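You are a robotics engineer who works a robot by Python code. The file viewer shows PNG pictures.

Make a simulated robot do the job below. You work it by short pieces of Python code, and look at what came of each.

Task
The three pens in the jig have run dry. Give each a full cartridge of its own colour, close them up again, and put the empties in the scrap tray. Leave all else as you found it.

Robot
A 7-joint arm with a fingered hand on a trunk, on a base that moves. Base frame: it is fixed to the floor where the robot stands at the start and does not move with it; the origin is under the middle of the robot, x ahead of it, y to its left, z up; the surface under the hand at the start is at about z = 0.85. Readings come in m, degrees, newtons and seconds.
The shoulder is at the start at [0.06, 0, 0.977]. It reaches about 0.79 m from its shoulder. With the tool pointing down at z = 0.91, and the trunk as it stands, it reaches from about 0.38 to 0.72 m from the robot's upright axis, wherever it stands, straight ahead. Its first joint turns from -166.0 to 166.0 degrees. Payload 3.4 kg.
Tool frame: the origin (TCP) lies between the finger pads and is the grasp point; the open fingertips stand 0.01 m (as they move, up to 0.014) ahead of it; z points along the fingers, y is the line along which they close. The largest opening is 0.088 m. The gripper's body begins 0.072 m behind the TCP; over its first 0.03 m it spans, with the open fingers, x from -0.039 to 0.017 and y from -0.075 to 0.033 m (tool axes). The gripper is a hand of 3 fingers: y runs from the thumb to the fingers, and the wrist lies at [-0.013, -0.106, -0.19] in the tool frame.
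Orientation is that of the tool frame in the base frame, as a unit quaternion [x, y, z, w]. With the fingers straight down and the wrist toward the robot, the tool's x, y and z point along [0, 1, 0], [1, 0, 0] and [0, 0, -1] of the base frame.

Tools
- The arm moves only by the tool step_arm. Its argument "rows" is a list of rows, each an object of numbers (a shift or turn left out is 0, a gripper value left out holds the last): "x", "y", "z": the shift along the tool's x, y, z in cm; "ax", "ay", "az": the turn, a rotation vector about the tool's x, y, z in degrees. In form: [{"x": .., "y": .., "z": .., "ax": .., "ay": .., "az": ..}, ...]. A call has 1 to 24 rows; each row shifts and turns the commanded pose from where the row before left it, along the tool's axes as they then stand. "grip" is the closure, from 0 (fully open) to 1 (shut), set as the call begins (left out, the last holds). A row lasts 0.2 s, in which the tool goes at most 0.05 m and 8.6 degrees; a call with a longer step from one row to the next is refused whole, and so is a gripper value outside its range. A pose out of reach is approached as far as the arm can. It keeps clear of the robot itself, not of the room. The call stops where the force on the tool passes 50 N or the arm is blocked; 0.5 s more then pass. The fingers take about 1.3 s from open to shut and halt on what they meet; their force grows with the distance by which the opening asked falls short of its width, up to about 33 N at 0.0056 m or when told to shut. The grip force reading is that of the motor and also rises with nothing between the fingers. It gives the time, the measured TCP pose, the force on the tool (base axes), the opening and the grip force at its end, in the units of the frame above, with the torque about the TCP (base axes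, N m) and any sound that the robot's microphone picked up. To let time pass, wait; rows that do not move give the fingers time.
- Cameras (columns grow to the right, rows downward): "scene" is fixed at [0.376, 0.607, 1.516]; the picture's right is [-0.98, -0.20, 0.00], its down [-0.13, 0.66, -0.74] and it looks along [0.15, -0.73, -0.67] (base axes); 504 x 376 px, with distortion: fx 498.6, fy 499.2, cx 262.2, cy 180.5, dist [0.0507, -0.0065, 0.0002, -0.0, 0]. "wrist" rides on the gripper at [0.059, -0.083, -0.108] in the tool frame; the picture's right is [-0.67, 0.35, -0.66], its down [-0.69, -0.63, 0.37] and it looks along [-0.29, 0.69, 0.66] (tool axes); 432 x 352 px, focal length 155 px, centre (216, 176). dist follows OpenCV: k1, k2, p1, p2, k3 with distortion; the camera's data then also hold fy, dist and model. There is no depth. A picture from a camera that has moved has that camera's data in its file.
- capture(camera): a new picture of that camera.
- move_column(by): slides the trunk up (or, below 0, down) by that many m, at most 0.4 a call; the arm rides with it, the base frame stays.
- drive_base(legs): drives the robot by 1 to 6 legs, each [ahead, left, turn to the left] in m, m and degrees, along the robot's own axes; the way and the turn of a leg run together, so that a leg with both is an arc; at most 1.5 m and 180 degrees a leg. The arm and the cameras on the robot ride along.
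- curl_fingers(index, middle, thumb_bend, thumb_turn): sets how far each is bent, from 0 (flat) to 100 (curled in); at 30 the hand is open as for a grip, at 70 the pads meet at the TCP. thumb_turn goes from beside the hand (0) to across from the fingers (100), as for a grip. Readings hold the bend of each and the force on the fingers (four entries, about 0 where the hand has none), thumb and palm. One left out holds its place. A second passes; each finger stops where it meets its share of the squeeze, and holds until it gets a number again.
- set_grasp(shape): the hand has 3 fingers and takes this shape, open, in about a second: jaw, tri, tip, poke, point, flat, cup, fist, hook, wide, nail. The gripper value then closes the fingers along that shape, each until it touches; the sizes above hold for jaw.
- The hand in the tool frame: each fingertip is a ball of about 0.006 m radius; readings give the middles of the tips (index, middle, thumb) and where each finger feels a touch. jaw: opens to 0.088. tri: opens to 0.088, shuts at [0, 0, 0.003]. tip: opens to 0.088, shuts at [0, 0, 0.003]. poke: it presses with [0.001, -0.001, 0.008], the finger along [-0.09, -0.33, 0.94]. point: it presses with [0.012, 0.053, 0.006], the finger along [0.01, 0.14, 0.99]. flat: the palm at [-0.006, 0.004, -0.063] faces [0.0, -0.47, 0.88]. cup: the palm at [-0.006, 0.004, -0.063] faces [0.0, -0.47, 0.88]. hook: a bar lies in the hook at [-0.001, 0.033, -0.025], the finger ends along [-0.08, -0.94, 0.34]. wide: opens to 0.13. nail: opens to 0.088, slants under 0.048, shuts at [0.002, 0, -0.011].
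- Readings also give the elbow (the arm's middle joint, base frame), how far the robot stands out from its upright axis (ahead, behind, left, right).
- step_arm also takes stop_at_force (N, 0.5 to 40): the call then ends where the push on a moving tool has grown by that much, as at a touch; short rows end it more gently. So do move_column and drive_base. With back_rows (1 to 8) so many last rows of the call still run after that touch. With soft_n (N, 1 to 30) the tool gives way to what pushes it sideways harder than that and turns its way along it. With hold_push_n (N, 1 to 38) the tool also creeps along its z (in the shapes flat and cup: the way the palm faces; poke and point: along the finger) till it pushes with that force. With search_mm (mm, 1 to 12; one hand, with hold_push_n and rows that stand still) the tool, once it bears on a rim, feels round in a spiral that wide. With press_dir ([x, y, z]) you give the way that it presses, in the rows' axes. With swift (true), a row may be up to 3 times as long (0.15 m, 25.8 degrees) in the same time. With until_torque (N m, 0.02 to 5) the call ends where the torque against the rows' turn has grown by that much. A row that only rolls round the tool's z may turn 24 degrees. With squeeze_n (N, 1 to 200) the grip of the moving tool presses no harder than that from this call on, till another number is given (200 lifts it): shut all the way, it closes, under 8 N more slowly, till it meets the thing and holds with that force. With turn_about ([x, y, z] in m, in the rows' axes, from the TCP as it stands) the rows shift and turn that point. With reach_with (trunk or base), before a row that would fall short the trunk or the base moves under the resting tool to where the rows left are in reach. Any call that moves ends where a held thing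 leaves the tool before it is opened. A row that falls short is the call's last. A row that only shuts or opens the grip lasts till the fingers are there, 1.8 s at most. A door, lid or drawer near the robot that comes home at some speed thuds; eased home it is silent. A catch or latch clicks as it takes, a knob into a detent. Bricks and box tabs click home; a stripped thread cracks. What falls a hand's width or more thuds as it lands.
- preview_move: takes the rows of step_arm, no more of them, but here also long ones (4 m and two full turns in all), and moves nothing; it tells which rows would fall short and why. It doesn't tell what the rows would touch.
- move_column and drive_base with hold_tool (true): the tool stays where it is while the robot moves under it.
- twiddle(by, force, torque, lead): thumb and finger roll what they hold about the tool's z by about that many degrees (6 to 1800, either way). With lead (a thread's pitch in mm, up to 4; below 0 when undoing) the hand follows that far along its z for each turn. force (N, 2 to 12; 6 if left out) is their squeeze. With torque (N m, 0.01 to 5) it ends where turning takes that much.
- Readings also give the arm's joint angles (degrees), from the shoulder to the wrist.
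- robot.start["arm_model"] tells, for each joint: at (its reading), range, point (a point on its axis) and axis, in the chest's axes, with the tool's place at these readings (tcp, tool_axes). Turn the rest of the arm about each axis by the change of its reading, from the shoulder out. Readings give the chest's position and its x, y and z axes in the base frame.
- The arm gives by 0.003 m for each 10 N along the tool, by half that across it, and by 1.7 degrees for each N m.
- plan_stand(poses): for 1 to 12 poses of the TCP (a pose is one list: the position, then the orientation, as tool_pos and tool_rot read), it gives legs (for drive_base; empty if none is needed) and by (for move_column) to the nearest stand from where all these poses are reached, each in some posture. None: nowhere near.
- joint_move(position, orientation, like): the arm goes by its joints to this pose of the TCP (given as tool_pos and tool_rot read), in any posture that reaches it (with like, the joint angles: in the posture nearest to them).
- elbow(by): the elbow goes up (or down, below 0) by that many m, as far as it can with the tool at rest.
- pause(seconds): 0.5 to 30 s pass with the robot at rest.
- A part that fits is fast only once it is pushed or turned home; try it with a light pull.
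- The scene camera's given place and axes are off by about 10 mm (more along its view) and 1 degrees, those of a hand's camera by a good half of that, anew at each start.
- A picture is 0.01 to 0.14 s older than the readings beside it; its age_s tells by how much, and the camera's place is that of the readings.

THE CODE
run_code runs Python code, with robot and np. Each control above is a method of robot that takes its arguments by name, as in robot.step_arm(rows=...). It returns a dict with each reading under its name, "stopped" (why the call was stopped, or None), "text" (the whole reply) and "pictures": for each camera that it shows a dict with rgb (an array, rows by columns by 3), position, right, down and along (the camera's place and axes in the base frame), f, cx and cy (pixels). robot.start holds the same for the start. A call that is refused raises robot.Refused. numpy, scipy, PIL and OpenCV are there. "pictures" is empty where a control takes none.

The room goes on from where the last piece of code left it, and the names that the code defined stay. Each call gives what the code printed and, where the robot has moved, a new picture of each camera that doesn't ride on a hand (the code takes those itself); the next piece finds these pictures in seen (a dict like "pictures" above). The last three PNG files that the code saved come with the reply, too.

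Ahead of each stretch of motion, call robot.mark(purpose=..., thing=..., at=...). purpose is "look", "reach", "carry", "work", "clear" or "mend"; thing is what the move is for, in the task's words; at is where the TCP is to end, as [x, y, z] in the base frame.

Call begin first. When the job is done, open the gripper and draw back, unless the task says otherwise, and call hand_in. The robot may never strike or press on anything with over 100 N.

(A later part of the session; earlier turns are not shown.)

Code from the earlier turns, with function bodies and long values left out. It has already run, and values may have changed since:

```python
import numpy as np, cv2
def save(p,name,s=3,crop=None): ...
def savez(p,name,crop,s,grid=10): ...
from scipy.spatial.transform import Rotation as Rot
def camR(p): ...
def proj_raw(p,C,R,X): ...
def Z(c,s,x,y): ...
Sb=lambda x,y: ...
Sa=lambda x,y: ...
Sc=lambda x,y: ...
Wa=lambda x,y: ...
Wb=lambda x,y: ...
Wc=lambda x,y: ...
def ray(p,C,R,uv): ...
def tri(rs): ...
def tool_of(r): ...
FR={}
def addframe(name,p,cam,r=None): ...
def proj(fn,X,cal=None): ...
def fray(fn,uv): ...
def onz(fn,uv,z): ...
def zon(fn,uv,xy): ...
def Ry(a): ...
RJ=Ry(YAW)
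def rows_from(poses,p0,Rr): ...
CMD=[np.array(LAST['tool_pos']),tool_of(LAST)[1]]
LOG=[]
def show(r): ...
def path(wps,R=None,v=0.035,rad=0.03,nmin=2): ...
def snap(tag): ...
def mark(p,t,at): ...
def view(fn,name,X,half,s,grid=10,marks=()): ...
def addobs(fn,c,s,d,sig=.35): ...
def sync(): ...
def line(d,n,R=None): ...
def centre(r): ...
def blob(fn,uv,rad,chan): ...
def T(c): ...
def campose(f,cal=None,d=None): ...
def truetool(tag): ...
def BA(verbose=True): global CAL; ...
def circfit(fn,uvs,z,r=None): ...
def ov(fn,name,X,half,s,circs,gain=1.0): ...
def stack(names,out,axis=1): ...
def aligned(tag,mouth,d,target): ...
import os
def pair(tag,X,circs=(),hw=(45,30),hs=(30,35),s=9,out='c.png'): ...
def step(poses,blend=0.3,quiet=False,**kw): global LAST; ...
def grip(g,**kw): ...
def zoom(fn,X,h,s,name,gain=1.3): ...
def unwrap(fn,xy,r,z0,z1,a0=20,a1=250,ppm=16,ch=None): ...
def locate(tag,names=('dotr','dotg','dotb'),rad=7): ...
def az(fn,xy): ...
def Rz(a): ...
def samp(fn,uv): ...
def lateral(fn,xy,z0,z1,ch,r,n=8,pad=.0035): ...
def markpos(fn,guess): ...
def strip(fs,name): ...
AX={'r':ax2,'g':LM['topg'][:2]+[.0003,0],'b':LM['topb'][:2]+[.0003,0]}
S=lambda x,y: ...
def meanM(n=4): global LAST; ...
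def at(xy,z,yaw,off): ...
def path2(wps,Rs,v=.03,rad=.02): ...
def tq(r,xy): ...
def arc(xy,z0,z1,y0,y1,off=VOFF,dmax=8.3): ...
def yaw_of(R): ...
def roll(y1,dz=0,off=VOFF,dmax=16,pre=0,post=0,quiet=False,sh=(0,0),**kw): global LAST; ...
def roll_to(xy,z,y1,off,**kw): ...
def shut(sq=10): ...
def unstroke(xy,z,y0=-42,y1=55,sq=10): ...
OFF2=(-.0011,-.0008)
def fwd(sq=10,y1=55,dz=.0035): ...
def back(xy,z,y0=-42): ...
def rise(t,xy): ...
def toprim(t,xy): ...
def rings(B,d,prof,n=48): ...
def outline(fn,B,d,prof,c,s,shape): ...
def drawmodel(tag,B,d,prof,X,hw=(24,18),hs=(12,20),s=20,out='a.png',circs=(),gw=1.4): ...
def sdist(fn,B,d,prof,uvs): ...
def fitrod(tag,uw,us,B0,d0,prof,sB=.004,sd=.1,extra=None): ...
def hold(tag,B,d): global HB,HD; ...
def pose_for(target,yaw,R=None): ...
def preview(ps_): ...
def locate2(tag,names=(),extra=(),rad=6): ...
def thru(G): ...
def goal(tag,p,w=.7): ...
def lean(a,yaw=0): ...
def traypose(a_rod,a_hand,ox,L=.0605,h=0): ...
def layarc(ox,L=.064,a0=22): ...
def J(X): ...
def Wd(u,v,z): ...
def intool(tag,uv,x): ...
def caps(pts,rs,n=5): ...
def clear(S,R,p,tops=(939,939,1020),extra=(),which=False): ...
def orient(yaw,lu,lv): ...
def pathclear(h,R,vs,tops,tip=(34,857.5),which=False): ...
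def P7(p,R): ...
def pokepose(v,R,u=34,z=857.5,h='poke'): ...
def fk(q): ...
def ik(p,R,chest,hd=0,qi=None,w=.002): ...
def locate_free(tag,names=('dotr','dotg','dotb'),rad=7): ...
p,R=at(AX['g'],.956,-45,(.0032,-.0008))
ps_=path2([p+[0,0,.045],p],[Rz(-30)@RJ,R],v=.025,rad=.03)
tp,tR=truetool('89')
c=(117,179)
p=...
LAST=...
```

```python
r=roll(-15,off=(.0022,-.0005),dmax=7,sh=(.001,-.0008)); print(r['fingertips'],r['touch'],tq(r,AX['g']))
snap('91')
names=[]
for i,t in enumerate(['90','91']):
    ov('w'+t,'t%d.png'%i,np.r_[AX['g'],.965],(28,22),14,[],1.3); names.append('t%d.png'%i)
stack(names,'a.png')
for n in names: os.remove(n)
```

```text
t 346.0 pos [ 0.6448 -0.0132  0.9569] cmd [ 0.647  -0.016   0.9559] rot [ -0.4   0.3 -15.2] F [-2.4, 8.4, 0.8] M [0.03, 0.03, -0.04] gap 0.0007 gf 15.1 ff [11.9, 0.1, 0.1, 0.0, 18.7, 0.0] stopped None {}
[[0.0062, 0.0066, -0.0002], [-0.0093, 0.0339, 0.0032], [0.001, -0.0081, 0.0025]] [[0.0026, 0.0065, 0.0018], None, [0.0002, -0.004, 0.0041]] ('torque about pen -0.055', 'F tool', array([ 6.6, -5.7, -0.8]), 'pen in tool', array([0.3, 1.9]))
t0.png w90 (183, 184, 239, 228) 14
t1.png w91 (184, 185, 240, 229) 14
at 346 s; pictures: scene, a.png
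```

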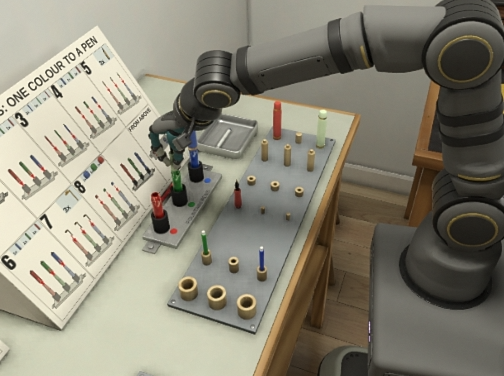

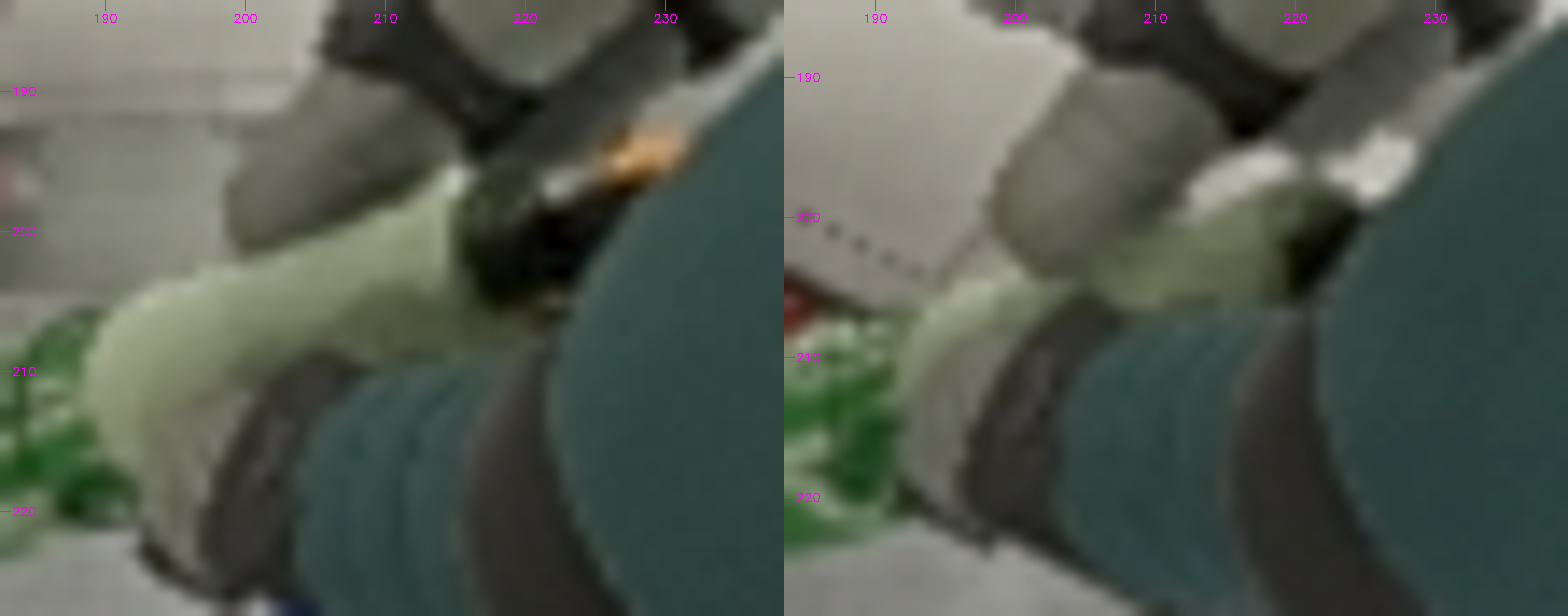

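```python
locate('91',names=('dotr','dotg')); tp,tR=truetool('91'); print('pen in tool',np.round(tR.T@(np.r_[AX['g'],.953]-tp)*1000,1))
locate('90',names=('dotr','dotg')); tp,tR=truetool('90'); print('pen in tool',np.round(tR.T@(np.r_[AX['g'],.953]-tp)*1000,1))
names=[]
for i,t in enumerate(['88','90','91']):
    ov('s'+t,'t%d.png'%i,np.r_[AX['g'],.96],(16,26),15,[(np.r_[AX['g'],.939],.0065),(np.r_[AX['g'],.978],.0057)],1.3); names.append('t%d.png'%i)
stack(names,'a.png')
for n in names: os.remove(n)
for r in LOG:
    if 165<r['clock']<172.5: print(r['clock'],r['tool_pos'],round(yaw_of(tool_of(r)[1])),tq(r,AX['r']),r['finger forces'],r['fingertips'][0],r['fingertips'][2],r['touch'])
```

```text
91 d [-1.5  0.8 -0.1  0.1  0.2  0.4] cost 1.6 [ 0.6433 -0.0124  0.9568]
pen in tool [0.2 3.6 3.8]
90 d [-0.7 -0.4 -0.1 -0.1  0.1  0. ] cost 0.4 [ 0.6453 -0.0159  0.956 ]
pen in tool [ 2.4 -0.9  3. ]
t0.png s88 (156, 133, 188, 185) 15
t1.png s90 (156, 133, 188, 185) 15
t2.png s91 (156, 133, 188, 185) 15
Traceback (most recent call last):
  File "code144", line 9, in <module>
    if 165<r['clock']<172.5: print(r['clock'],r['tool_pos'],round(yaw_of(tool_of(r)[1])),tq(r,AX['r']),r['finger forces'],r['fingertips'][0],r['fingertips'][2],r['touch'])
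                                                                                                                                                                ~^^^^^^^^^
KeyError: 'touch'
at 346 s; pictures: a.png
```

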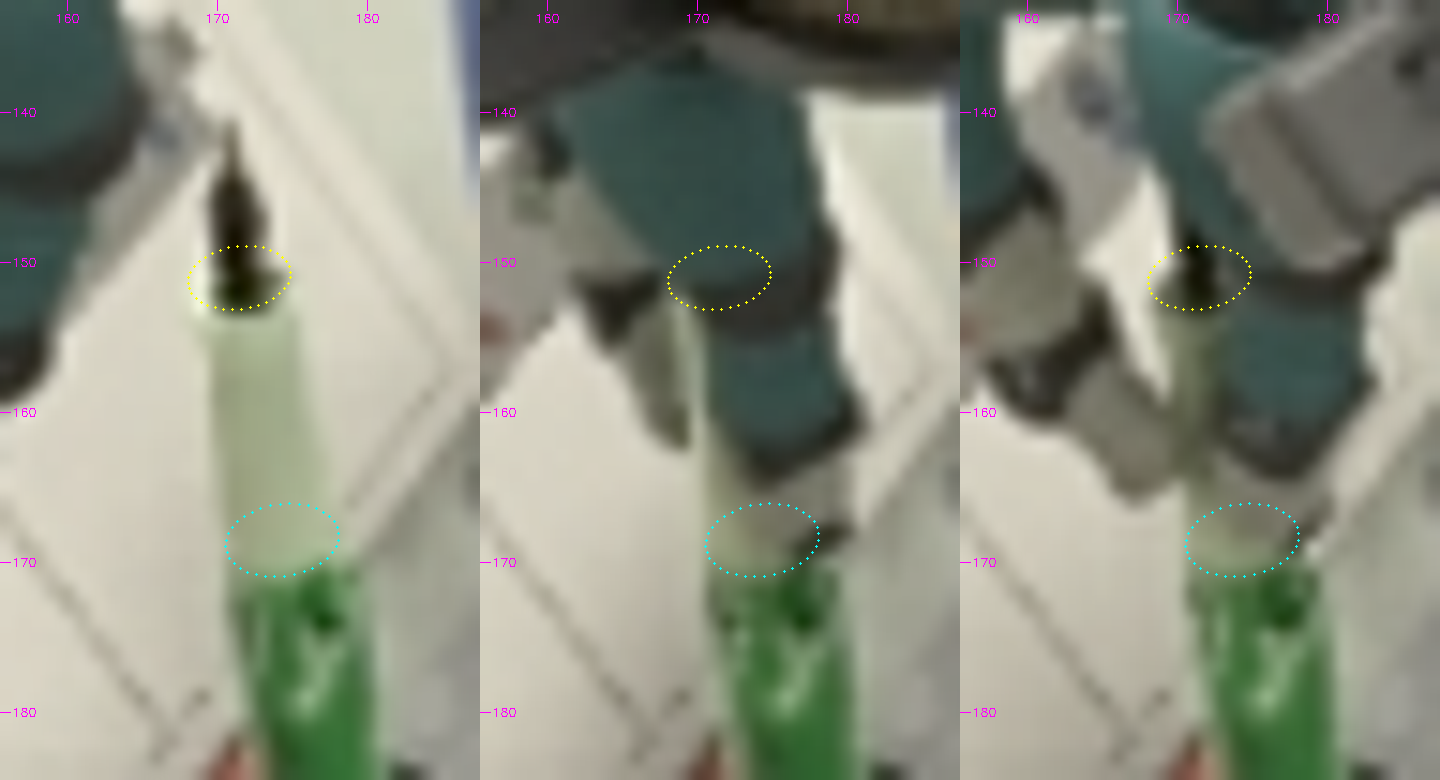

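```python
r=roll(20,off=(.0022,-.0005),dmax=7,sh=(-.0028,-.0005)); print(r['fingertips'],r['touch'],tq(r,AX['g']))
snap('92'); locate('92'); tp,tR=truetool('92'); print('pen in tool',np.round(tR.T@(np.r_[AX['g'],.953]-tp)*1000,1))
names=[]
for i,t in enumerate(['88','92']):
    ov('s'+t,'t%d.png'%i,np.r_[AX['g'],.97],(14,24),15,[(np.r_[AX['g'],.978],.0057)],1.3); names.append('t%d.png'%i)
ov('w92','t2.png',np.r_[AX['g'],.965],(28,22),15,[],1.3); names.append('t2.png')
stack(names,'a.png')
for n in names: os.remove(n)
```

```text
t 347.4 pos [ 0.6443 -0.0097  0.9545] cmd [ 0.6478 -0.0176  0.9559] rot [-0.1  0.7  4.9] F [-1.4, 4.6, 0.4] M [-0.03, 0.02, -0.01] gap 0.0 gf 2.5 ff [5.6, 0.1, 0.0, 0.0, 0.0, 0.0] stopped stopped in row 6: the held thing left the tool; the commanded pose is now the measured one {}
[[0.0039, -0.0048, -0.0072], [-0.0093, 0.0339, 0.0032], [-0.0026, -0.0104, 0.0014]] [[0.0012, -0.0033, -0.0047], None, None] ('torque about pen -0.015', 'F tool', array([ 4.5, -1.8, -0.4]), 'pen in tool', array([-3.9,  2.7]))
92 d [-0.3 -0.2 -1.  -0.   0.   0.4] cost 1.0 [ 0.644  -0.0099  0.9535]
pen in tool [-3.6  3.   0.5]
t0.png s88 (158, 130, 186, 178) 15
t1.png s92 (158, 130, 186, 178) 15
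t2.png w92 (188, 185, 244, 229) 15
at 347 s; pictures: scene, a.png
```

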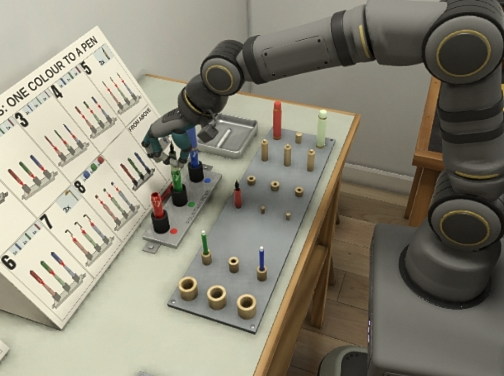

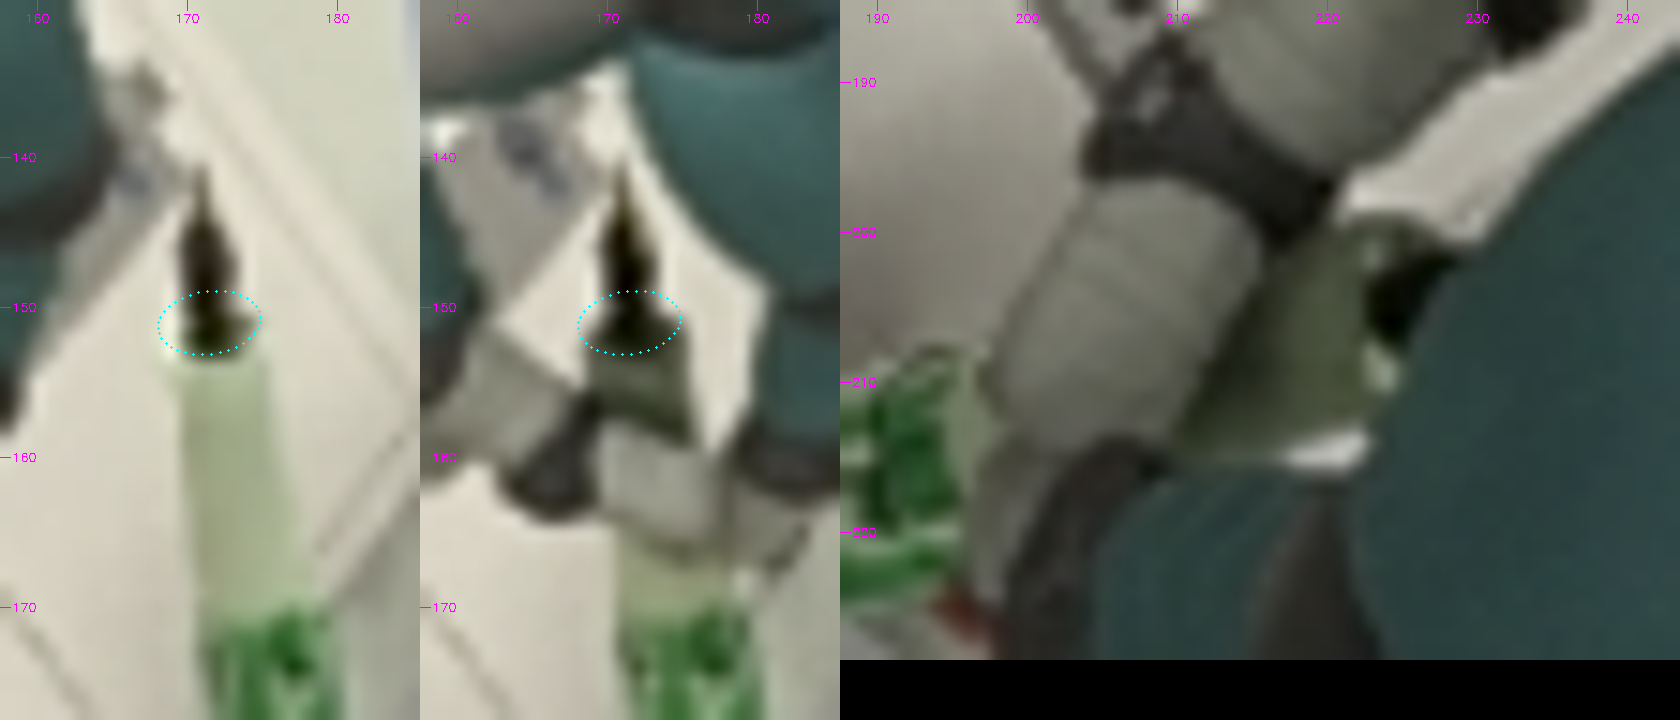

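```python
for r in LOG:
    if 150<r['clock']<172.5: print(r['clock'],r['tool_pos'],round(yaw_of(tool_of(r)[1])),tq(r,AX['r']),r['finger forces'],r['bend'],r['fingertips'][0],r['fingertips'][2],r.get('touch'))
for t in ['55','56_-10','56_2','56_14','56_26']:
    tp,tR=truetool(t); print(t,FR['w'+t].get('d'),np.round(tR.T@(np.r_[AX['r'],.953]-tp)*1000,1))
```

```text
150.4 [0.6464, -0.0213, 0.9563] 9 ('torque about pen -0.184', 'F tool', array([-1. , -2.3, -0.4]), 'pen in tool', array([76.5, 11.6])) [14.8, 0.0, 0.1, 0.0, 15.3, 0.1] [70.0, 46.0, 67.0, 100.0] [0.0065, 0.0091, 0.0005] [0.0028, -0.0091, 0.0016] [[0.0065, 0.0058, 0.0002], None, [0.0037, -0.0058, 0.0028]]
151.4 [0.6481, -0.0209, 0.9557] 21 ('torque about pen -0.152', 'F tool', array([-4.1, -3. , -0.5]), 'pen in tool', array([72.6, 24.9])) [16.1, 0.0, 0.1, 0.0, 16.5, 0.0] [70.0, 46.0, 67.0, 100.0] [0.0065, 0.0091, 0.0005] [0.0041, -0.0093, 0.0028] [[0.005, 0.006, -0.0001], None, [0.0045, -0.0059, 0.0034]]
152.3 [0.6496, -0.0211, 0.9577] 33 ('torque about pen -0.143', 'F tool', array([-1.9, -2.4,  0.5]), 'pen in tool', array([66.5, 38.2])) [15.6, 0.0, 0.0, 0.0, 18.4, 0.1] [70.0, 46.0, 67.0, 99.0] [0.0065, 0.0091, 0.0005] [0.0054, -0.0098, 0.0032] [[0.0053, 0.0069, 0.0001], None, [0.0052, -0.0065, 0.0027]]
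154.0 [0.6494, -0.0187, 0.9569] 33 ('torque about pen 0.064', 'F tool', array([-0.4,  0.9, -0.1]), 'pen in tool', array([64.2, 37.5])) [0.1, 0.0, 0.1, 0.1, 0.0, 0.0] [55.0, 49.0, 53.0, 100.0] [0.0043, 0.0234, 0.0029] [0.0014, -0.0242, 0.002] None
157.3 [0.6602, 0.0556, 0.9241] 0 ('torque about pen -0.010', 'F tool', array([-0.1,  0.5, -0.3]), 'pen in tool', array([-0.7, -1.6])) [0.1, 0.0, 0.0, 0.1, 0.0, 0.0] [54.0, 54.0, 53.0, 100.0] [0.0043, 0.0234, 0.0029] [0.0003, -0.0244, 0.0019] None
160.5 [0.6601, 0.0557, 0.9242] 0 ('torque about pen 0.032', 'F tool', array([ 1.4, -0. , -0.1]), 'pen in tool', array([-0.7, -1.5])) [15.0, 6.2, 0.0, 0.1, 20.4, 0.1] [68.0, 69.0, 64.0, 100.0] [0.005, 0.0085, 0.0019] [-0.0011, -0.0123, 0.0026] [[0.0042, 0.0044, 0.0036], [-0.0099, 0.0053, 0.0022], [-0.002, -0.0093, 0.0024]]
161.6 [0.6602, 0.0575, 0.9209] 0 ('torque about pen 0.020', 'F tool', array([ 0.1, -1.6, -7.6]), 'pen in tool', array([-2.3, -1.3])) [15.1, 9.0, 0.0, 0.1, 23.1, 0.0] [70.0, 68.0, 63.0, 100.0] [0.006, 0.0068, 0.0032] [-0.0019, -0.0122, 0.0016] [[0.0057, 0.0048, 0.0042], [-0.0087, 0.0048, 0.0018], [-0.0019, -0.0094, 0.0014]]
163.8 [0.6605, 0.0575, 0.9209] 0 ('torque about pen -0.019', 'F tool', array([-0.2, -0.4, -0.6]), 'pen in tool', array([-2.3, -1.6])) [0.0, 0.0, 0.0, 0.0, 0.0, 0.0] [55.0, 55.0, 56.0, 100.0] [0.0044, 0.0229, 0.0029] [0.0003, -0.0241, 0.0026] None
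166.0 [0.6571, 0.0498, 0.9562] -22 ('torque about pen -0.040', 'F tool', array([ 0.2, -0. ,  0.4]), 'pen in tool', array([ 5.2, -1.6])) [0.0, 0.0, 0.0, 0.0, 0.0, 0.1] [55.0, 55.0, 55.0, 100.0] [0.0044, 0.0229, 0.0029] [0.0003, -0.0241, 0.0026] None
167.0 [0.6565, 0.0514, 0.9548] -22 ('torque about pen -0.013', 'F tool', array([ 0.3, -0.7, -0.3]), 'pen in tool', array([ 4.2, -0.3])) [0.0, 0.0, 0.0, 0.1, 0.0, 0.0] [55.0, 55.0, 55.0, 100.0] [0.0044, 0.0229, 0.0029] [0.0003, -0.0241, 0.0026] None
169.2 [0.6578, 0.0527, 0.9556] -10 ('torque about pen -0.088', 'F tool', array([-0.1, -3.4, -0.7]), 'pen in tool', array([ 2.5, -0.2])) [14.7, 0.1, 0.0, 0.0, 17.7, 0.0] [71.0, 45.0, 72.0, 100.0] [0.0073, 0.0076, 0.0012] [-0.0028, -0.0078, 0.0029] [[0.005, 0.0069, 0.0012], None, [-0.0011, -0.0055, 0.0034]]
170.1 [0.6588, 0.0538, 0.9546] 2 ('torque about pen 0.007', 'F tool', array([ 2.3, -3.1,  0.3]), 'pen in tool', array([ 1.3, -0.5])) [18.5, 0.1, 0.0, 0.0, 16.5, 0.0] [72.0, 45.0, 72.0, 100.0] [0.0072, 0.0045, 0.0] [-0.0095, -0.0022, 0.0008] [[0.0036, 0.0043, -0.0006], None, [-0.0063, -0.0027, -0.0026]]
171.0 [0.6585, 0.0543, 0.9545] 14 ('torque about pen -0.022', 'F tool', array([ 2.4, -2. , -0.7]), 'pen in tool', array([0.8, 0. ])) [19.8, 0.0, 0.1, 0.1, 16.7, 0.1] [72.0, 45.0, 72.0, 100.0] [0.0068, 0.0053, -0.0002] [-0.0099, -0.0011, -0.0007] [[0.0038, 0.004, 0.0], None, [-0.0052, -0.0022, -0.0039]]
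171.9 [0.6597, 0.0544, 0.9538] 26 ('torque about pen -0.022', 'F tool', array([ 1.8, -3.3, -0.7]), 'pen in tool', array([ 1., -1.])) [18.0, 0.0, 0.0, 0.0, 17.8, 0.0] [72.0, 45.0, 72.0, 100.0] [0.0065, 0.0052, -0.0004] [-0.0099, -0.0011, -0.0007] [[0.0037, 0.004, -0.0004], None, [-0.0057, -0.0012, -0.0053]]
55 None [3.4 0.2 2.2]
56_-10 None [ 2.5 -0.2  2.6]
56_2 None [ 1.3 -0.5  1.6]
56_14 None [0.8 0.  1.5]
56_26 None [ 1.  -1.   0.8]
at 347 s; pictures: none, as the robot has not moved
```

```python
tp,tR=tool_of(LAST); CMD[0],CMD[1]=tp,tR
mark('mend','green grip section (grip anew)',np.r_[AX['g'],.957])
step([(tp+[0,0,.001],Rz(5)@RJ)]*3,grip=.66,squeeze_n=20,blend=0); print(LAST['fingertips'])
if LAST['finger_gap']<.02: grip(.66)
p,R=at(AX['g'],.957,-112,OFF2); preview([at(AX['g'],.957,y,OFF2) for y in(-40,-80,-112,-40,40,80,112)])
roll_to(AX['g'],.957,-112,OFF2,dmax=23)
snap('93'); print(LAST['joint angles']); save(FR['w93']['p'],'b.png',2)
pair('93',np.r_[AX['g'],.96],[(np.r_[AX['g'],.939],.0065),(np.r_[AX['g'],.978],.0057)],hw=(45,30),hs=(30,35),out='a.png')
```

```text
t 348.3 pos [ 0.6432 -0.0117  0.9559] cmd [ 0.6443 -0.0097  0.9555] rot [0.  0.2 4.9] F [0.0, 0.2, 0.1] M [-0.01, 0.0, -0.02] gap 0.0315 gf 0.1 ff [0.0, 0.1, 0.0, 0.0, 0.0, 0.1] stopped None {}
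[[0.0055, 0.0229, 0.0037], [-0.0086, 0.0206, 0.0026], [0.0, -0.0225, 0.0026]]
every row is in reach
fingertips at the last pose, as now bent (base frame): [[0.636, 0.005, 0.954], [0.65, 0.007, 0.955], [0.651, -0.037, 0.955]]
t 350.5 pos [ 0.6473 -0.0174  0.9566] cmd [ 0.6472 -0.016   0.9568] rot [  -0.1   -0.1 -112. ] F [0.5, 0.4, 0.5] M [0.03, 0.02, 0.0] gap 0.0319 gf 0.0 ff [0.0, 0.0, 0.0, 0.0, 0.0, 0.0] stopped None {}
[-9.9, 46.2, -9.7, 48.0, -24.3, 106.4, 120.4]
c1.png w93 (163, 182, 253, 242) 9
c2.png s93 (142, 124, 202, 194) 9
at 350 s; pictures: scene, b.png, a.png
```

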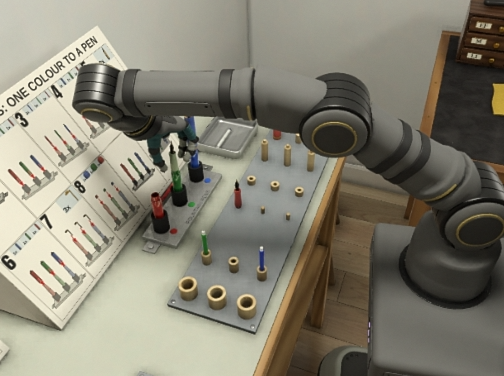

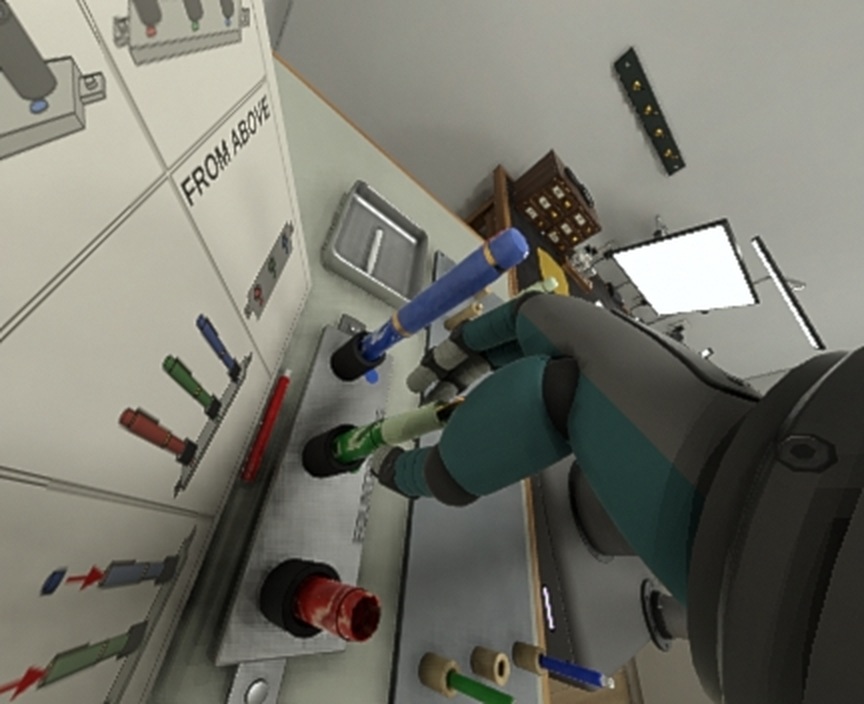

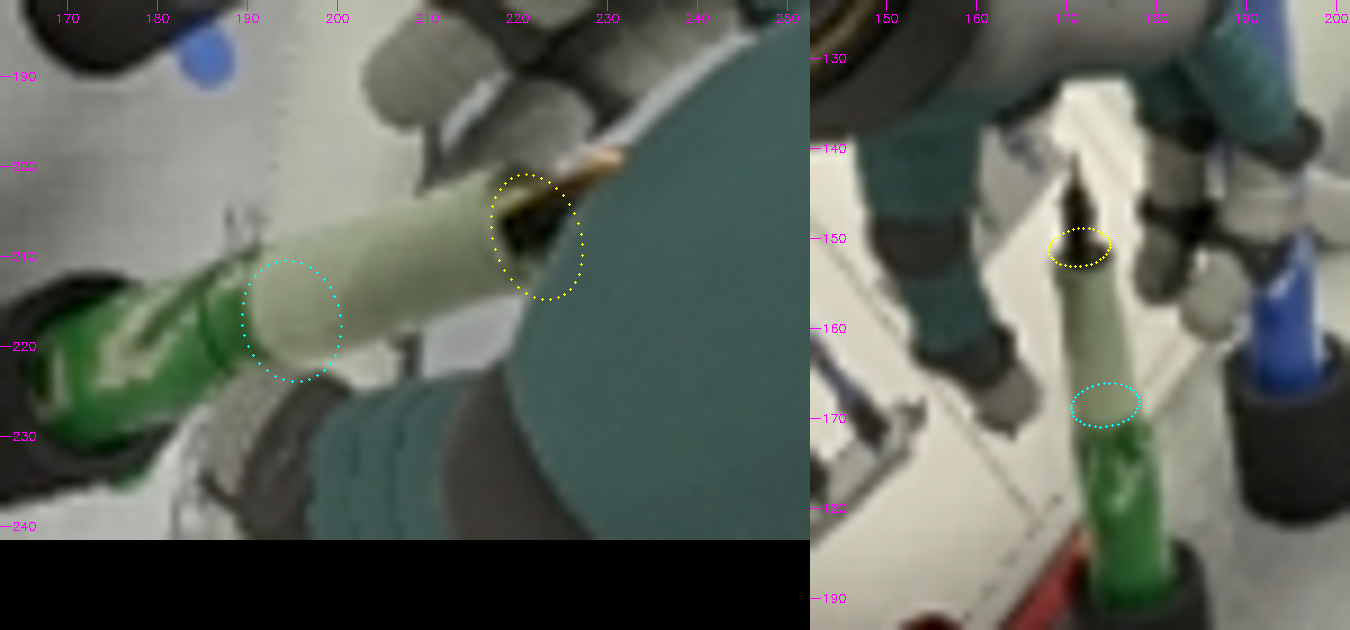

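```python
locate2('93',(),[(np.r_[AX['g'],.939],(194.8,215.7)),(np.r_[AX['g'],.9775],(222.0,206.5))])
tp,tR=truetool('93'); e=tR.T@(np.r_[AX['g'],.953]-tp); print('pen in tool',np.round(e*1000,1))
mark('work','green grip section (unscrew)',np.r_[AX['g'],.957])
d=(e-np.array([-.0008,-.0008,e[2]]))*.8
step([(CMD[0]+tR@d,CMD[1])]*2,grip=1.0,squeeze_n=20,blend=0)
for k in range(3):
    if LAST['finger forces'][4]>14: break
    grip(1.0)
print(LAST['fingertips'],LAST['touch'],centre(LAST) if all(LAST['touch']) else '')
```

```text
93 d [-0.3  1.1 -0.3  0.1  0.2  0. ] res [ 0.2  0.2 -0.2 -0.1] [ 0.647  -0.0163  0.9563]
pen in tool [-1.6 -2.   3.3]
t 351.5 pos [ 0.6475 -0.0164  0.9571] cmd [ 0.6472 -0.0148  0.9568] rot [  -0.1   -0.1 -111.8] F [0.4, -0.6, -0.1] M [-0.01, -0.04, -0.01] gap 0.0108 gf 0.1 ff [0.0, 0.5, 0.0, 0.0, 0.4, 0.1] stopped None {}
t 352.5 pos [ 0.6479 -0.0162  0.9575] cmd [ 0.6472 -0.0148  0.9568] rot [  -0.1   -0.1 -111.8] F [-0.1, 0.0, 0.4] M [0.01, 0.02, -0.02] gap 0.0022 gf 14.1 ff [6.2, 7.6, 0.0, 0.0, 12.9, 0.0] stopped None {}
t 352.8 pos [ 0.6478 -0.016   0.9575] cmd [ 0.6472 -0.0148  0.9568] rot [  -0.1   -0.1 -111.8] F [0.6, 0.2, 0.2] M [-0.02, 0.03, 0.0] gap 0.0021 gf 14.1 ff [5.7, 7.0, 0.0, 0.0, 12.9, 0.1] stopped None {}
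t 353.1 pos [ 0.6478 -0.016   0.9575] cmd [ 0.6472 -0.0148  0.9568] rot [  -0.1   -0.1 -111.8] F [-0.2, 0.4, -0.3] M [0.01, 0.01, 0.02] gap 0.0021 gf 13.9 ff [5.7, 6.9, 0.0, 0.0, 12.9, 0.0] stopped None {}
[[0.0062, 0.0047, 0.003], [-0.0098, 0.0067, 0.0043], [0.0004, -0.01, 0.003]] [[0.0029, 0.0032, 0.0027], [-0.0068, 0.0043, 0.0047], [-0.0001, -0.0057, 0.003]] (array([-0.0024,  0.    ]), np.float64(0.006156603366666426))
at 353 s; pictures: scene
```

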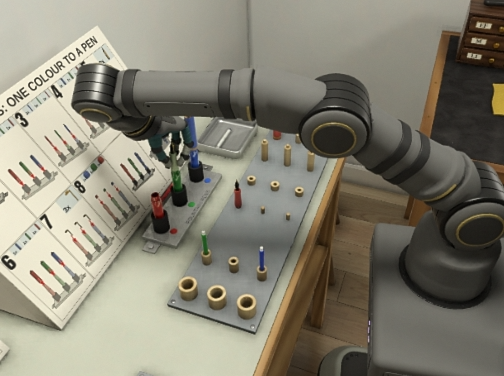

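```python
r=roll(112,off=(-.0015,-.0005),dmax=18); print(r['fingertips'],r.get('touch'),tq(r,AX['g']))
snap('94')
names=[]
for i,t in enumerate(['93','94']):
    ov('s'+t,'t%d.png'%i,np.r_[AX['g'],.97],(14,24),15,[(np.r_[AX['g'],.978],.0057)],1.3); names.append('t%d.png'%i)
ov('w94','t2.png',np.r_[AX['g'],.965],(28,22),15,[],1.3); names.append('t2.png')
stack(names,'a.png')
for n in names: os.remove(n)
```

```text
t 356.5 pos [ 0.6468 -0.0116  0.9573] cmd [ 0.6446 -0.0134  0.9568] rot [ -0.8  -0.5 112.3] F [1.8, 8.0, 1.7] M [-0.06, -0.08, -0.06] gap 0.0 gf 19.8 ff [10.4, 9.2, 0.1, 0.1, 8.8, 0.0] stopped None {}
[[0.0051, 0.0057, 0.004], [-0.0092, -0.0098, -0.0034], [0.0123, 0.0116, -0.005]] [[0.0062, 0.0051, 0.0019], [-0.0051, -0.0063, 0.0027], [0.0054, -0.0054, -0.0182]] ('torque about pen -0.063', 'F tool', array([-3.6,  7.4, -1.7]), 'pen in tool', array([ 0.6, -2.1]))
t0.png s93 (158, 130, 186, 178) 15
t1.png s94 (158, 130, 186, 178) 15
t2.png w94 (183, 188, 239, 232) 15
at 356 s; pictures: scene, a.png
```

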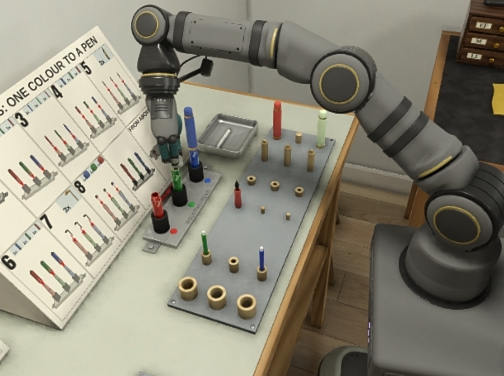

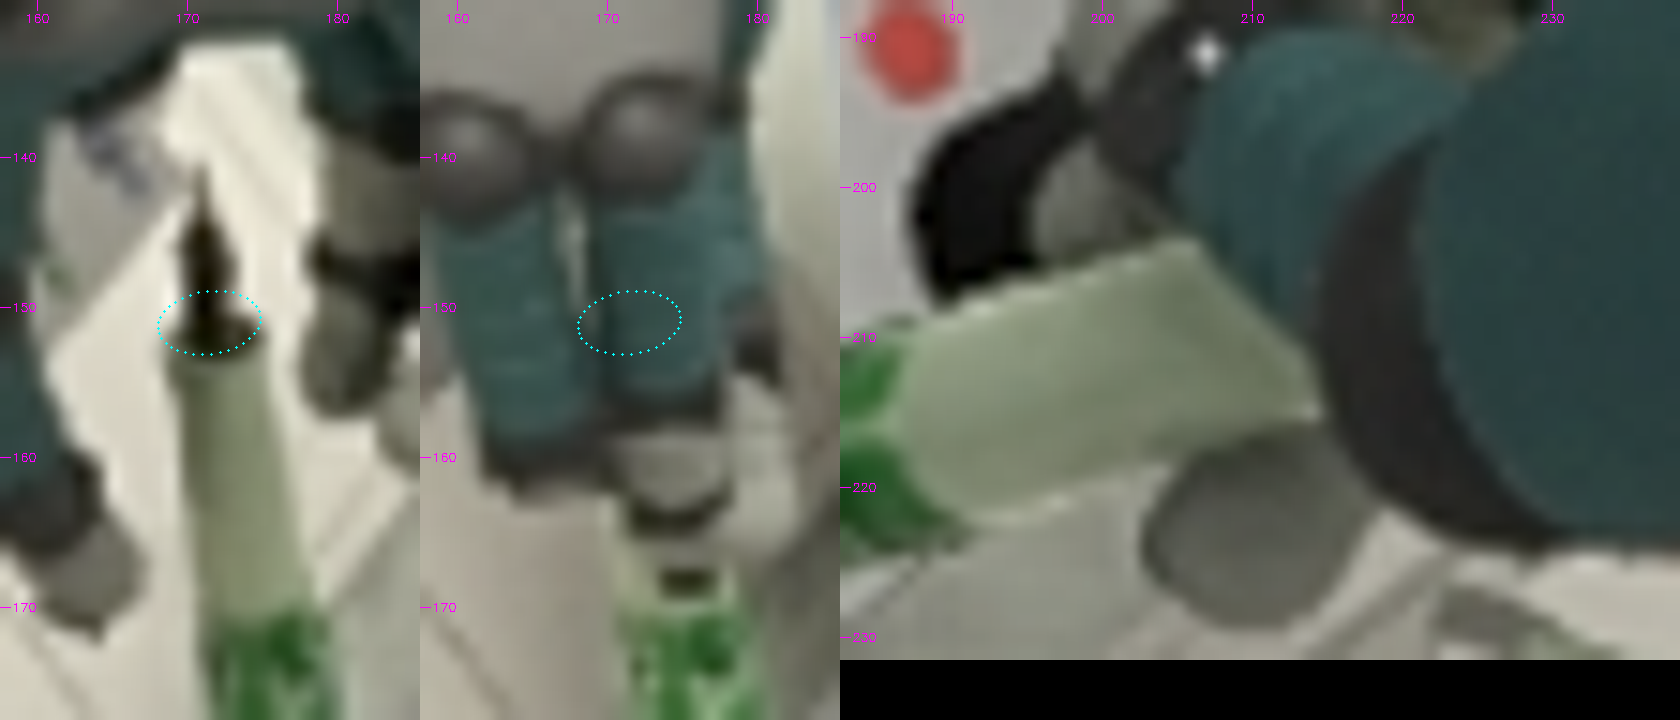

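```python
grip(.66)
if LAST['finger_gap']<.02: grip(.66)
print(LAST['fingertips'])
snap('95'); locate('95',names=('dotr','dotg'))
ov('w95','t0.png',np.r_[AX['g'],.97],(36,26),11,[(np.r_[AX['g'],.939],.0065),(np.r_[AX['g'],.978],.0057)],1.3)
ov('w89','t1.png',np.r_[AX['g'],.97],(36,26),11,[],1.3)
stack(['t0.png','t1.png'],'a.png'); os.remove('t0.png'); os.remove('t1.png')
view('s95','b.png',np.r_[AX['g'],.97],(25,35),12)
```

```text
t 359.1 pos [ 0.6473 -0.0113  0.9572] cmd [ 0.6446 -0.0134  0.9568] rot [ -1.2  -0.9 112.7] F [0.3, 0.6, -1.3] M [-0.03, -0.03, 0.02] gap 0.0316 gf 0.0 ff [0.1, 0.0, 0.0, 0.0, 0.0, 0.1] stopped None {}
[[0.0047, 0.0207, 0.0031], [-0.0092, 0.0214, 0.0028], [0.0004, -0.0215, 0.0015]]
95 d [ 2.1  1.8  0.5  0.2 -0.2 -0.2] cost 3.1 [ 0.6494 -0.0095  0.9577]
t0.png w95 (176, 182, 248, 234) 11
t1.png w89 (175, 176, 247, 228) 11
b.png s95 (147, 119, 197, 189) 12
at 359 s; pictures: scene, a.png, b.png
```

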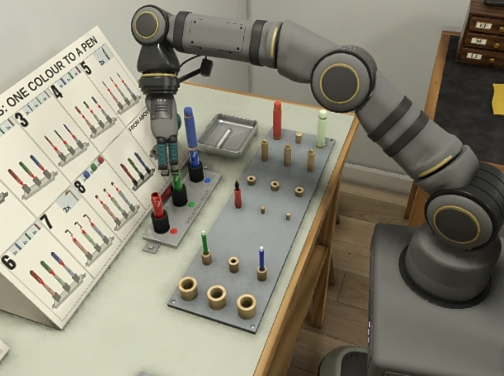

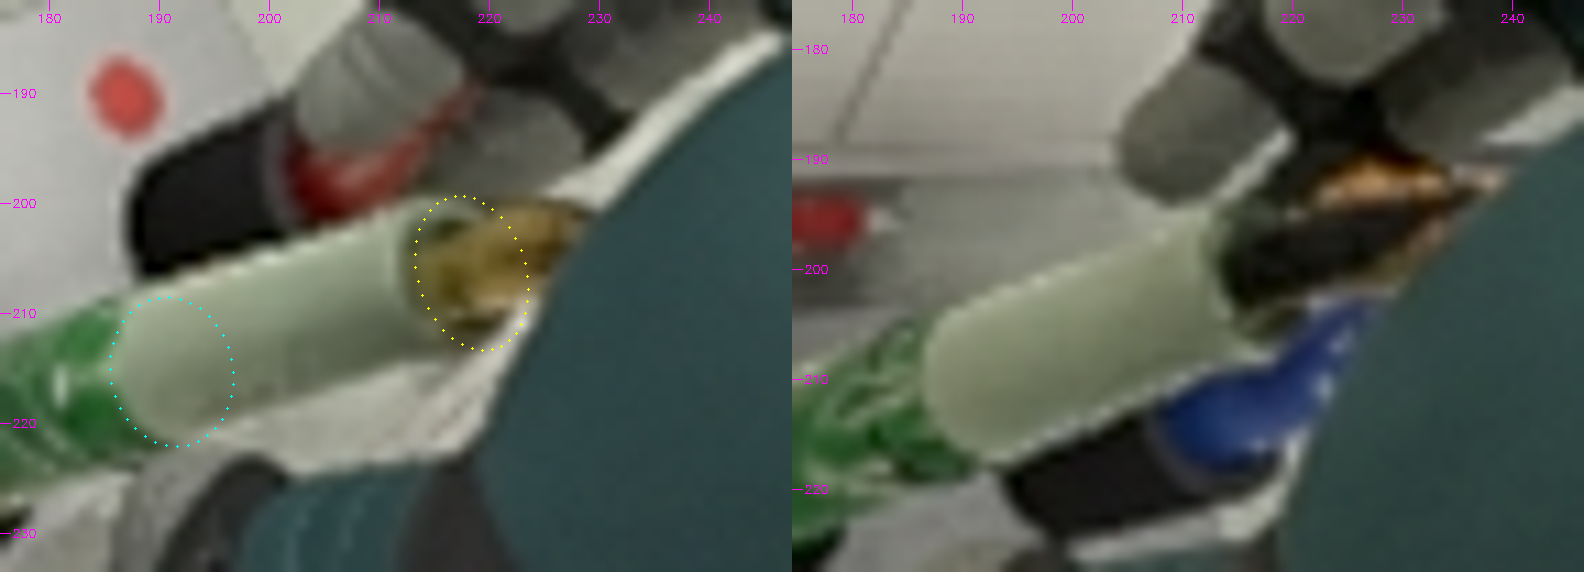

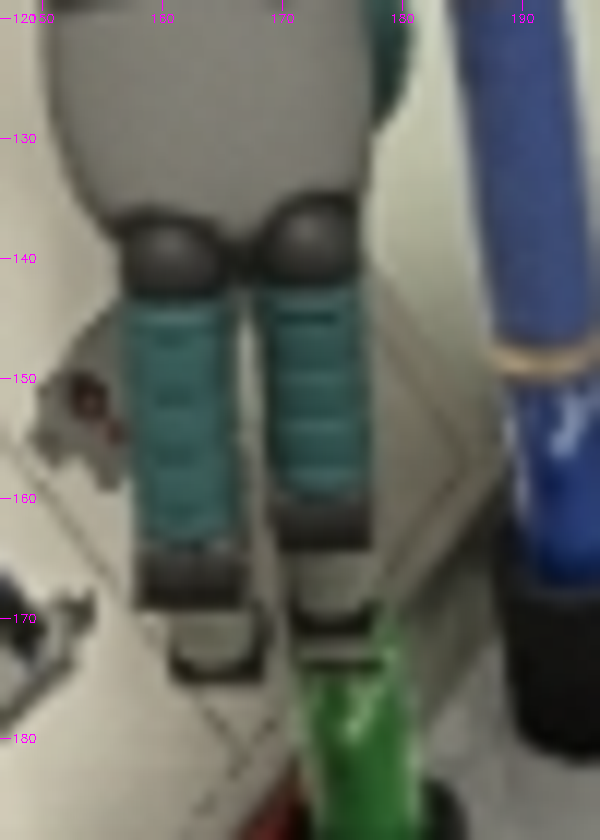

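```python
tp,tR=tool_of(LAST); CMD[0],CMD[1]=tp+[.0005,.0005,0],Rot.from_rotvec([.002,.002,0]).as_matrix()@tR
SP=(.004,-.0008)
mark('mend','green grip section (grip anew)',at(AX['g'],.956,-30,SP)[0])
step([at(AX['g'],.9565,105,(.001,-.0008))],blend=0,squeeze_n=32,quiet=True)
roll_to(AX['g'],.956,-30,SP,dmax=20)
snap('96'); locate('96',names=('dotr','dotg')); tp,tR=truetool('96'); print('pen in tool',np.round(tR.T@(np.r_[AX['g'],.953]-tp)*1000,1))
pair('96',np.r_[AX['g'],.96],[(np.r_[AX['g'],.939],.0065),(np.r_[AX['g'],.978],.0057)],hw=(45,30),hs=(30,35),out='a.png')
```

```text
t 362.1 pos [ 0.6412 -0.0211  0.9563] cmd [ 0.6433 -0.0188  0.9561] rot [ -0.3   0.9 -30.7] F [-0.9, -0.5, -0.5] M [0.0, -0.03, 0.02] gap 0.0316 gf 0.0 ff [0.1, 0.1, 0.1, 0.1, 0.1, 0.0] stopped None {}
96 d [-0.5  0.2  0.2  0.   0.1  0.3] cost 0.4 [ 0.6407 -0.0209  0.9565]
pen in tool [9.3 0.  3.4]
c1.png w96 (156, 171, 246, 231) 9
c2.png s96 (142, 124, 202, 194) 9
at 362 s; pictures: scene, a.png
```

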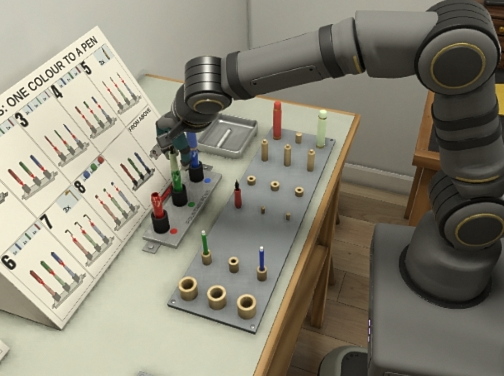

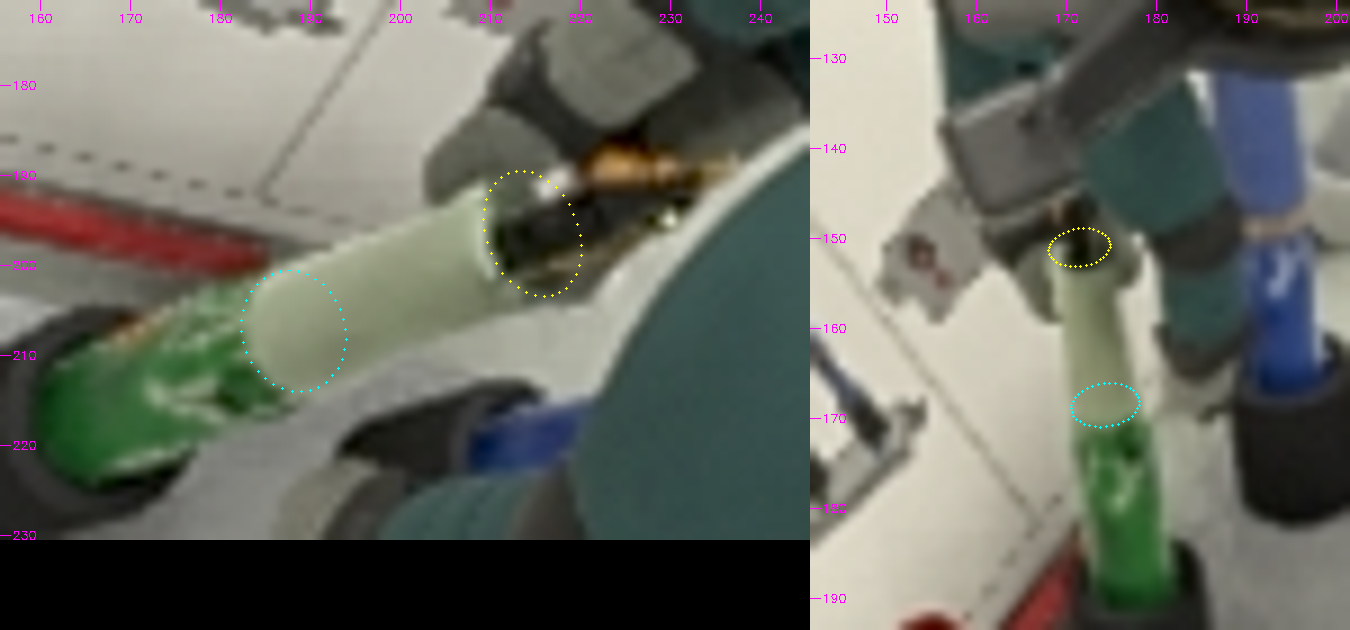

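```python
for r in LOG[-9:]:
    tp_,tR_=tool_of(r); print(r['clock'],r['joint angles'],np.round(Rot.from_matrix(tR_@RJ.T).as_rotvec(degrees=True),1),np.round(np.degrees(tR_[:2,2]),1),r.get("joints allow a turn about the tool's z of"),r['chest position'])
print(LOG[-3]['text'])
```

```text
350.5 [-9.9, 46.2, -9.7, 48.0, -24.3, 106.4, 120.4] [  -0.1   -0.1 -112. ] [-0.  -0.1] [10.0, -230.0] [0.1109, 0.0307, 0.9772]
351.5 [-10.0, 46.3, -9.7, 47.9, -24.3, 106.5, 120.4] [  -0.1   -0.1 -111.8] [-0.  -0.1] [10.0, -230.0] [0.1109, 0.0308, 0.9772]
352.5 [-10.0, 46.4, -9.7, 47.6, -24.3, 106.7, 120.3] [  -0.1   -0.1 -111.8] [-0.  -0.1] [10.0, -230.0] [0.111, 0.0307, 0.9772]
352.8 [-10.0, 46.5, -9.7, 47.5, -24.3, 106.7, 120.3] [  -0.1   -0.1 -111.8] [-0.  -0.1] [10.0, -230.0] [0.111, 0.0308, 0.9772]
353.1 [-10.0, 46.5, -9.7, 47.5, -24.3, 106.7, 120.3] [  -0.1   -0.1 -111.8] [-0.  -0.1] [10.0, -230.0] [0.111, 0.0308, 0.9772]
356.5 [26.5, 50.1, 26.0, 43.9, 15.4, 101.5, -108.7] [ -0.8  -0.5 112.3] [ 0.8 -0. ] [230.0, -10.0] [0.1112, 0.03, 0.9776]
359.1 [26.4, 49.8, 26.1, 44.3, 15.2, 101.1, -109.0] [ -1.2  -0.9 112.7] [1.3 0. ] [230.0, -10.0] [0.1116, 0.0298, 0.9758]
359.9 [28.3, 47.5, 25.2, 48.6, 17.5, 97.1, -102.8] [  1.2   0.7 104.2] [-1.2  0.2] [220.0, -10.0] [0.1115, 0.0298, 0.9758]
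362.1 [-8.5, 11.0, -8.3, 100.1, -31.4, 45.0, 58.4] [ -0.3   0.9 -30.7] [-1.  -0.1] [90.0, -150.0] [0.1113, 0.0301, 0.976]
clock: 359.1
tool_pos: [0.6473, -0.0113, 0.9572]
tool_rot: [-0.116, 0.993, -0.001, 0.011]
wrist_force: [0.3, 0.6, -1.3]
mean force: [-2.32, 2.13, 1.03]
moment: [-0.03, -0.03, 0.02]
finger_gap: 0.0316
grasp_force: 0.0
shape: jaw
bend: [56.0, 56.0, 55.0, 100.0]
finger forces: [0.1, 0.0, 0.0, 0.0, 0.0, 0.1]
fingertips: [[0.0047, 0.0207, 0.0031], [-0.0092, 0.0214, 0.0028], [0.0004, -0.0215, 0.0015]]
joint angles: [26.4, 49.8, 26.1, 44.3, 15.2, 101.1, -109.0]
elbow: [0.3721, -0.0538, 1.1253]
joints allow a turn about the tool's z of: [230.0, -10.0]
trunk travel left (down, up): [-0.45, 0.14]
robot x, y, heading: [0.1118, 0.0324, -0.3]
stands out: [0.612, 0.263, 0.266, 0.266]
chest position: [0.1116, 0.0298, 0.9758]
chest axes: [[1.0, 0.0001, -0.0001], [-0.0001, 1.0, -0.0003], [0.0001, 0.0003, 1.0]]
at 362 s; pictures: none, as the robot has not moved
```

```python
tp,tR=truetool('96'); CMD[0],CMD[1]=tp,tR
p,R=at(AX['g'],.956,-30,SP)
step([(CMD[0]*.5+p*.5,R),(p,R)],blend=0)
snap('97'); locate('97',names=('dotr','dotg')); tp,tR=truetool('97'); print('pen in tool',np.round(tR.T@(np.r_[AX['g'],.953]-tp)*1000,1))
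```

```text
t 363.0 pos [ 0.6459 -0.0177  0.9561] cmd [ 0.6448 -0.0173  0.956 ] rot [ -0.1   0.1 -30. ] F [-0.3, -0.1, -0.4] M [-0.02, -0.03, 0.02] gap 0.0316 gf 0.0 ff [0.2, 0.0, 0.0, 0.0, 0.0, 0.1] stopped None {}
97 d [ 0.2  0.2  0.3  0.  -0.   0.1] cost 0.2 [ 0.6461 -0.0175  0.9564]
pen in tool [ 3.3 -2.   3.4]
at 363 s; pictures: scene
```

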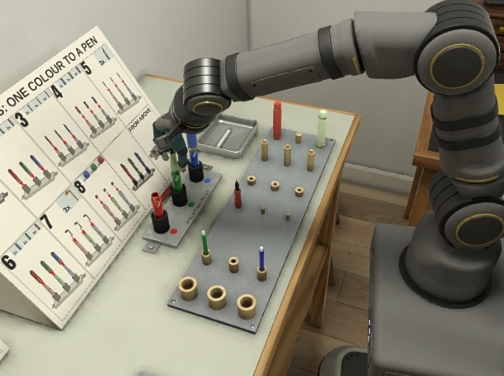

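```python
mark('work','green grip section (unscrew)',np.r_[AX['g'],.957])
LAST=robot.curl_fingers(index=80,middle=45,thumb_bend=70); LOG.append(LAST); show(LAST); print(LAST['fingertips'],LAST.get('touch'),tq(LAST,AX['g']))
```

```text
t 364.1 pos [ 0.6459 -0.0147  0.9556] cmd [ 0.6448 -0.0173  0.956 ] rot [  0.1   0.1 -29.8] F [3.0, 3.9, 0.6] M [0.03, 0.12, -0.05] gap 0.0039 gf 16.0 ff [16.5, 0.0, 0.1, 0.0, 15.7, 0.1] stopped None {}
[[0.0053, 0.0072, -0.0007], [-0.0092, 0.0333, 0.0031], [-0.0022, -0.0101, 0.0043]] [[0.0028, 0.0053, 0.0002], None, [-0.0013, -0.007, 0.0042]] ('torque about pen -0.050', 'F tool', array([ 4.9, -0.1, -0.6]), 'pen in tool', array([1.2, 0. ]))
at 364 s; pictures: scene
```

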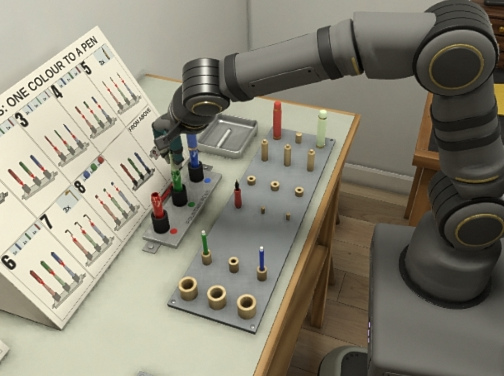

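```python
r=roll(38,off=(.003,-.001),dmax=23); print(r['fingertips'],r.get('touch'),tq(r,AX['g']))
snap('98')
names=[]
for i,t in enumerate(['93','98']):
    ov('s'+t,'t%d.png'%i,np.r_[AX['g'],.97],(14,24),15,[(np.r_[AX['g'],.978],.0057)],1.3); names.append('t%d.png'%i)
ov('w98','t2.png',np.r_[AX['g'],.965],(28,22),15,[],1.3); names.append('t2.png')
stack(names,'a.png')
for n in names: os.remove(n)
```

```text
t 365.6 pos [ 0.646  -0.0135  0.9558] cmd [ 0.6482 -0.0165  0.956 ] rot [ 0.1  0.1 38.2] F [-3.6, 4.0, 1.2] M [-0.08, 0.06, 0.02] gap 0.0039 gf 16.4 ff [16.7, 0.1, 0.0, 0.1, 15.9, 0.0] stopped None {}
[[0.0053, 0.0072, -0.0007], [-0.0092, 0.0333, 0.0031], [-0.0039, -0.0102, 0.0038]] [[0.0033, 0.0037, -0.0005], None, [-0.0025, -0.0064, 0.0044]] ('torque about pen 0.018', 'F tool', array([ 5.2, -1.2, -1.2]), 'pen in tool', array([-0.5,  0.5]))
t0.png s93 (158, 130, 186, 178) 15
t1.png s98 (158, 130, 186, 178) 15
t2.png w98 (182, 185, 238, 229) 15
at 366 s; pictures: scene, a.png
```

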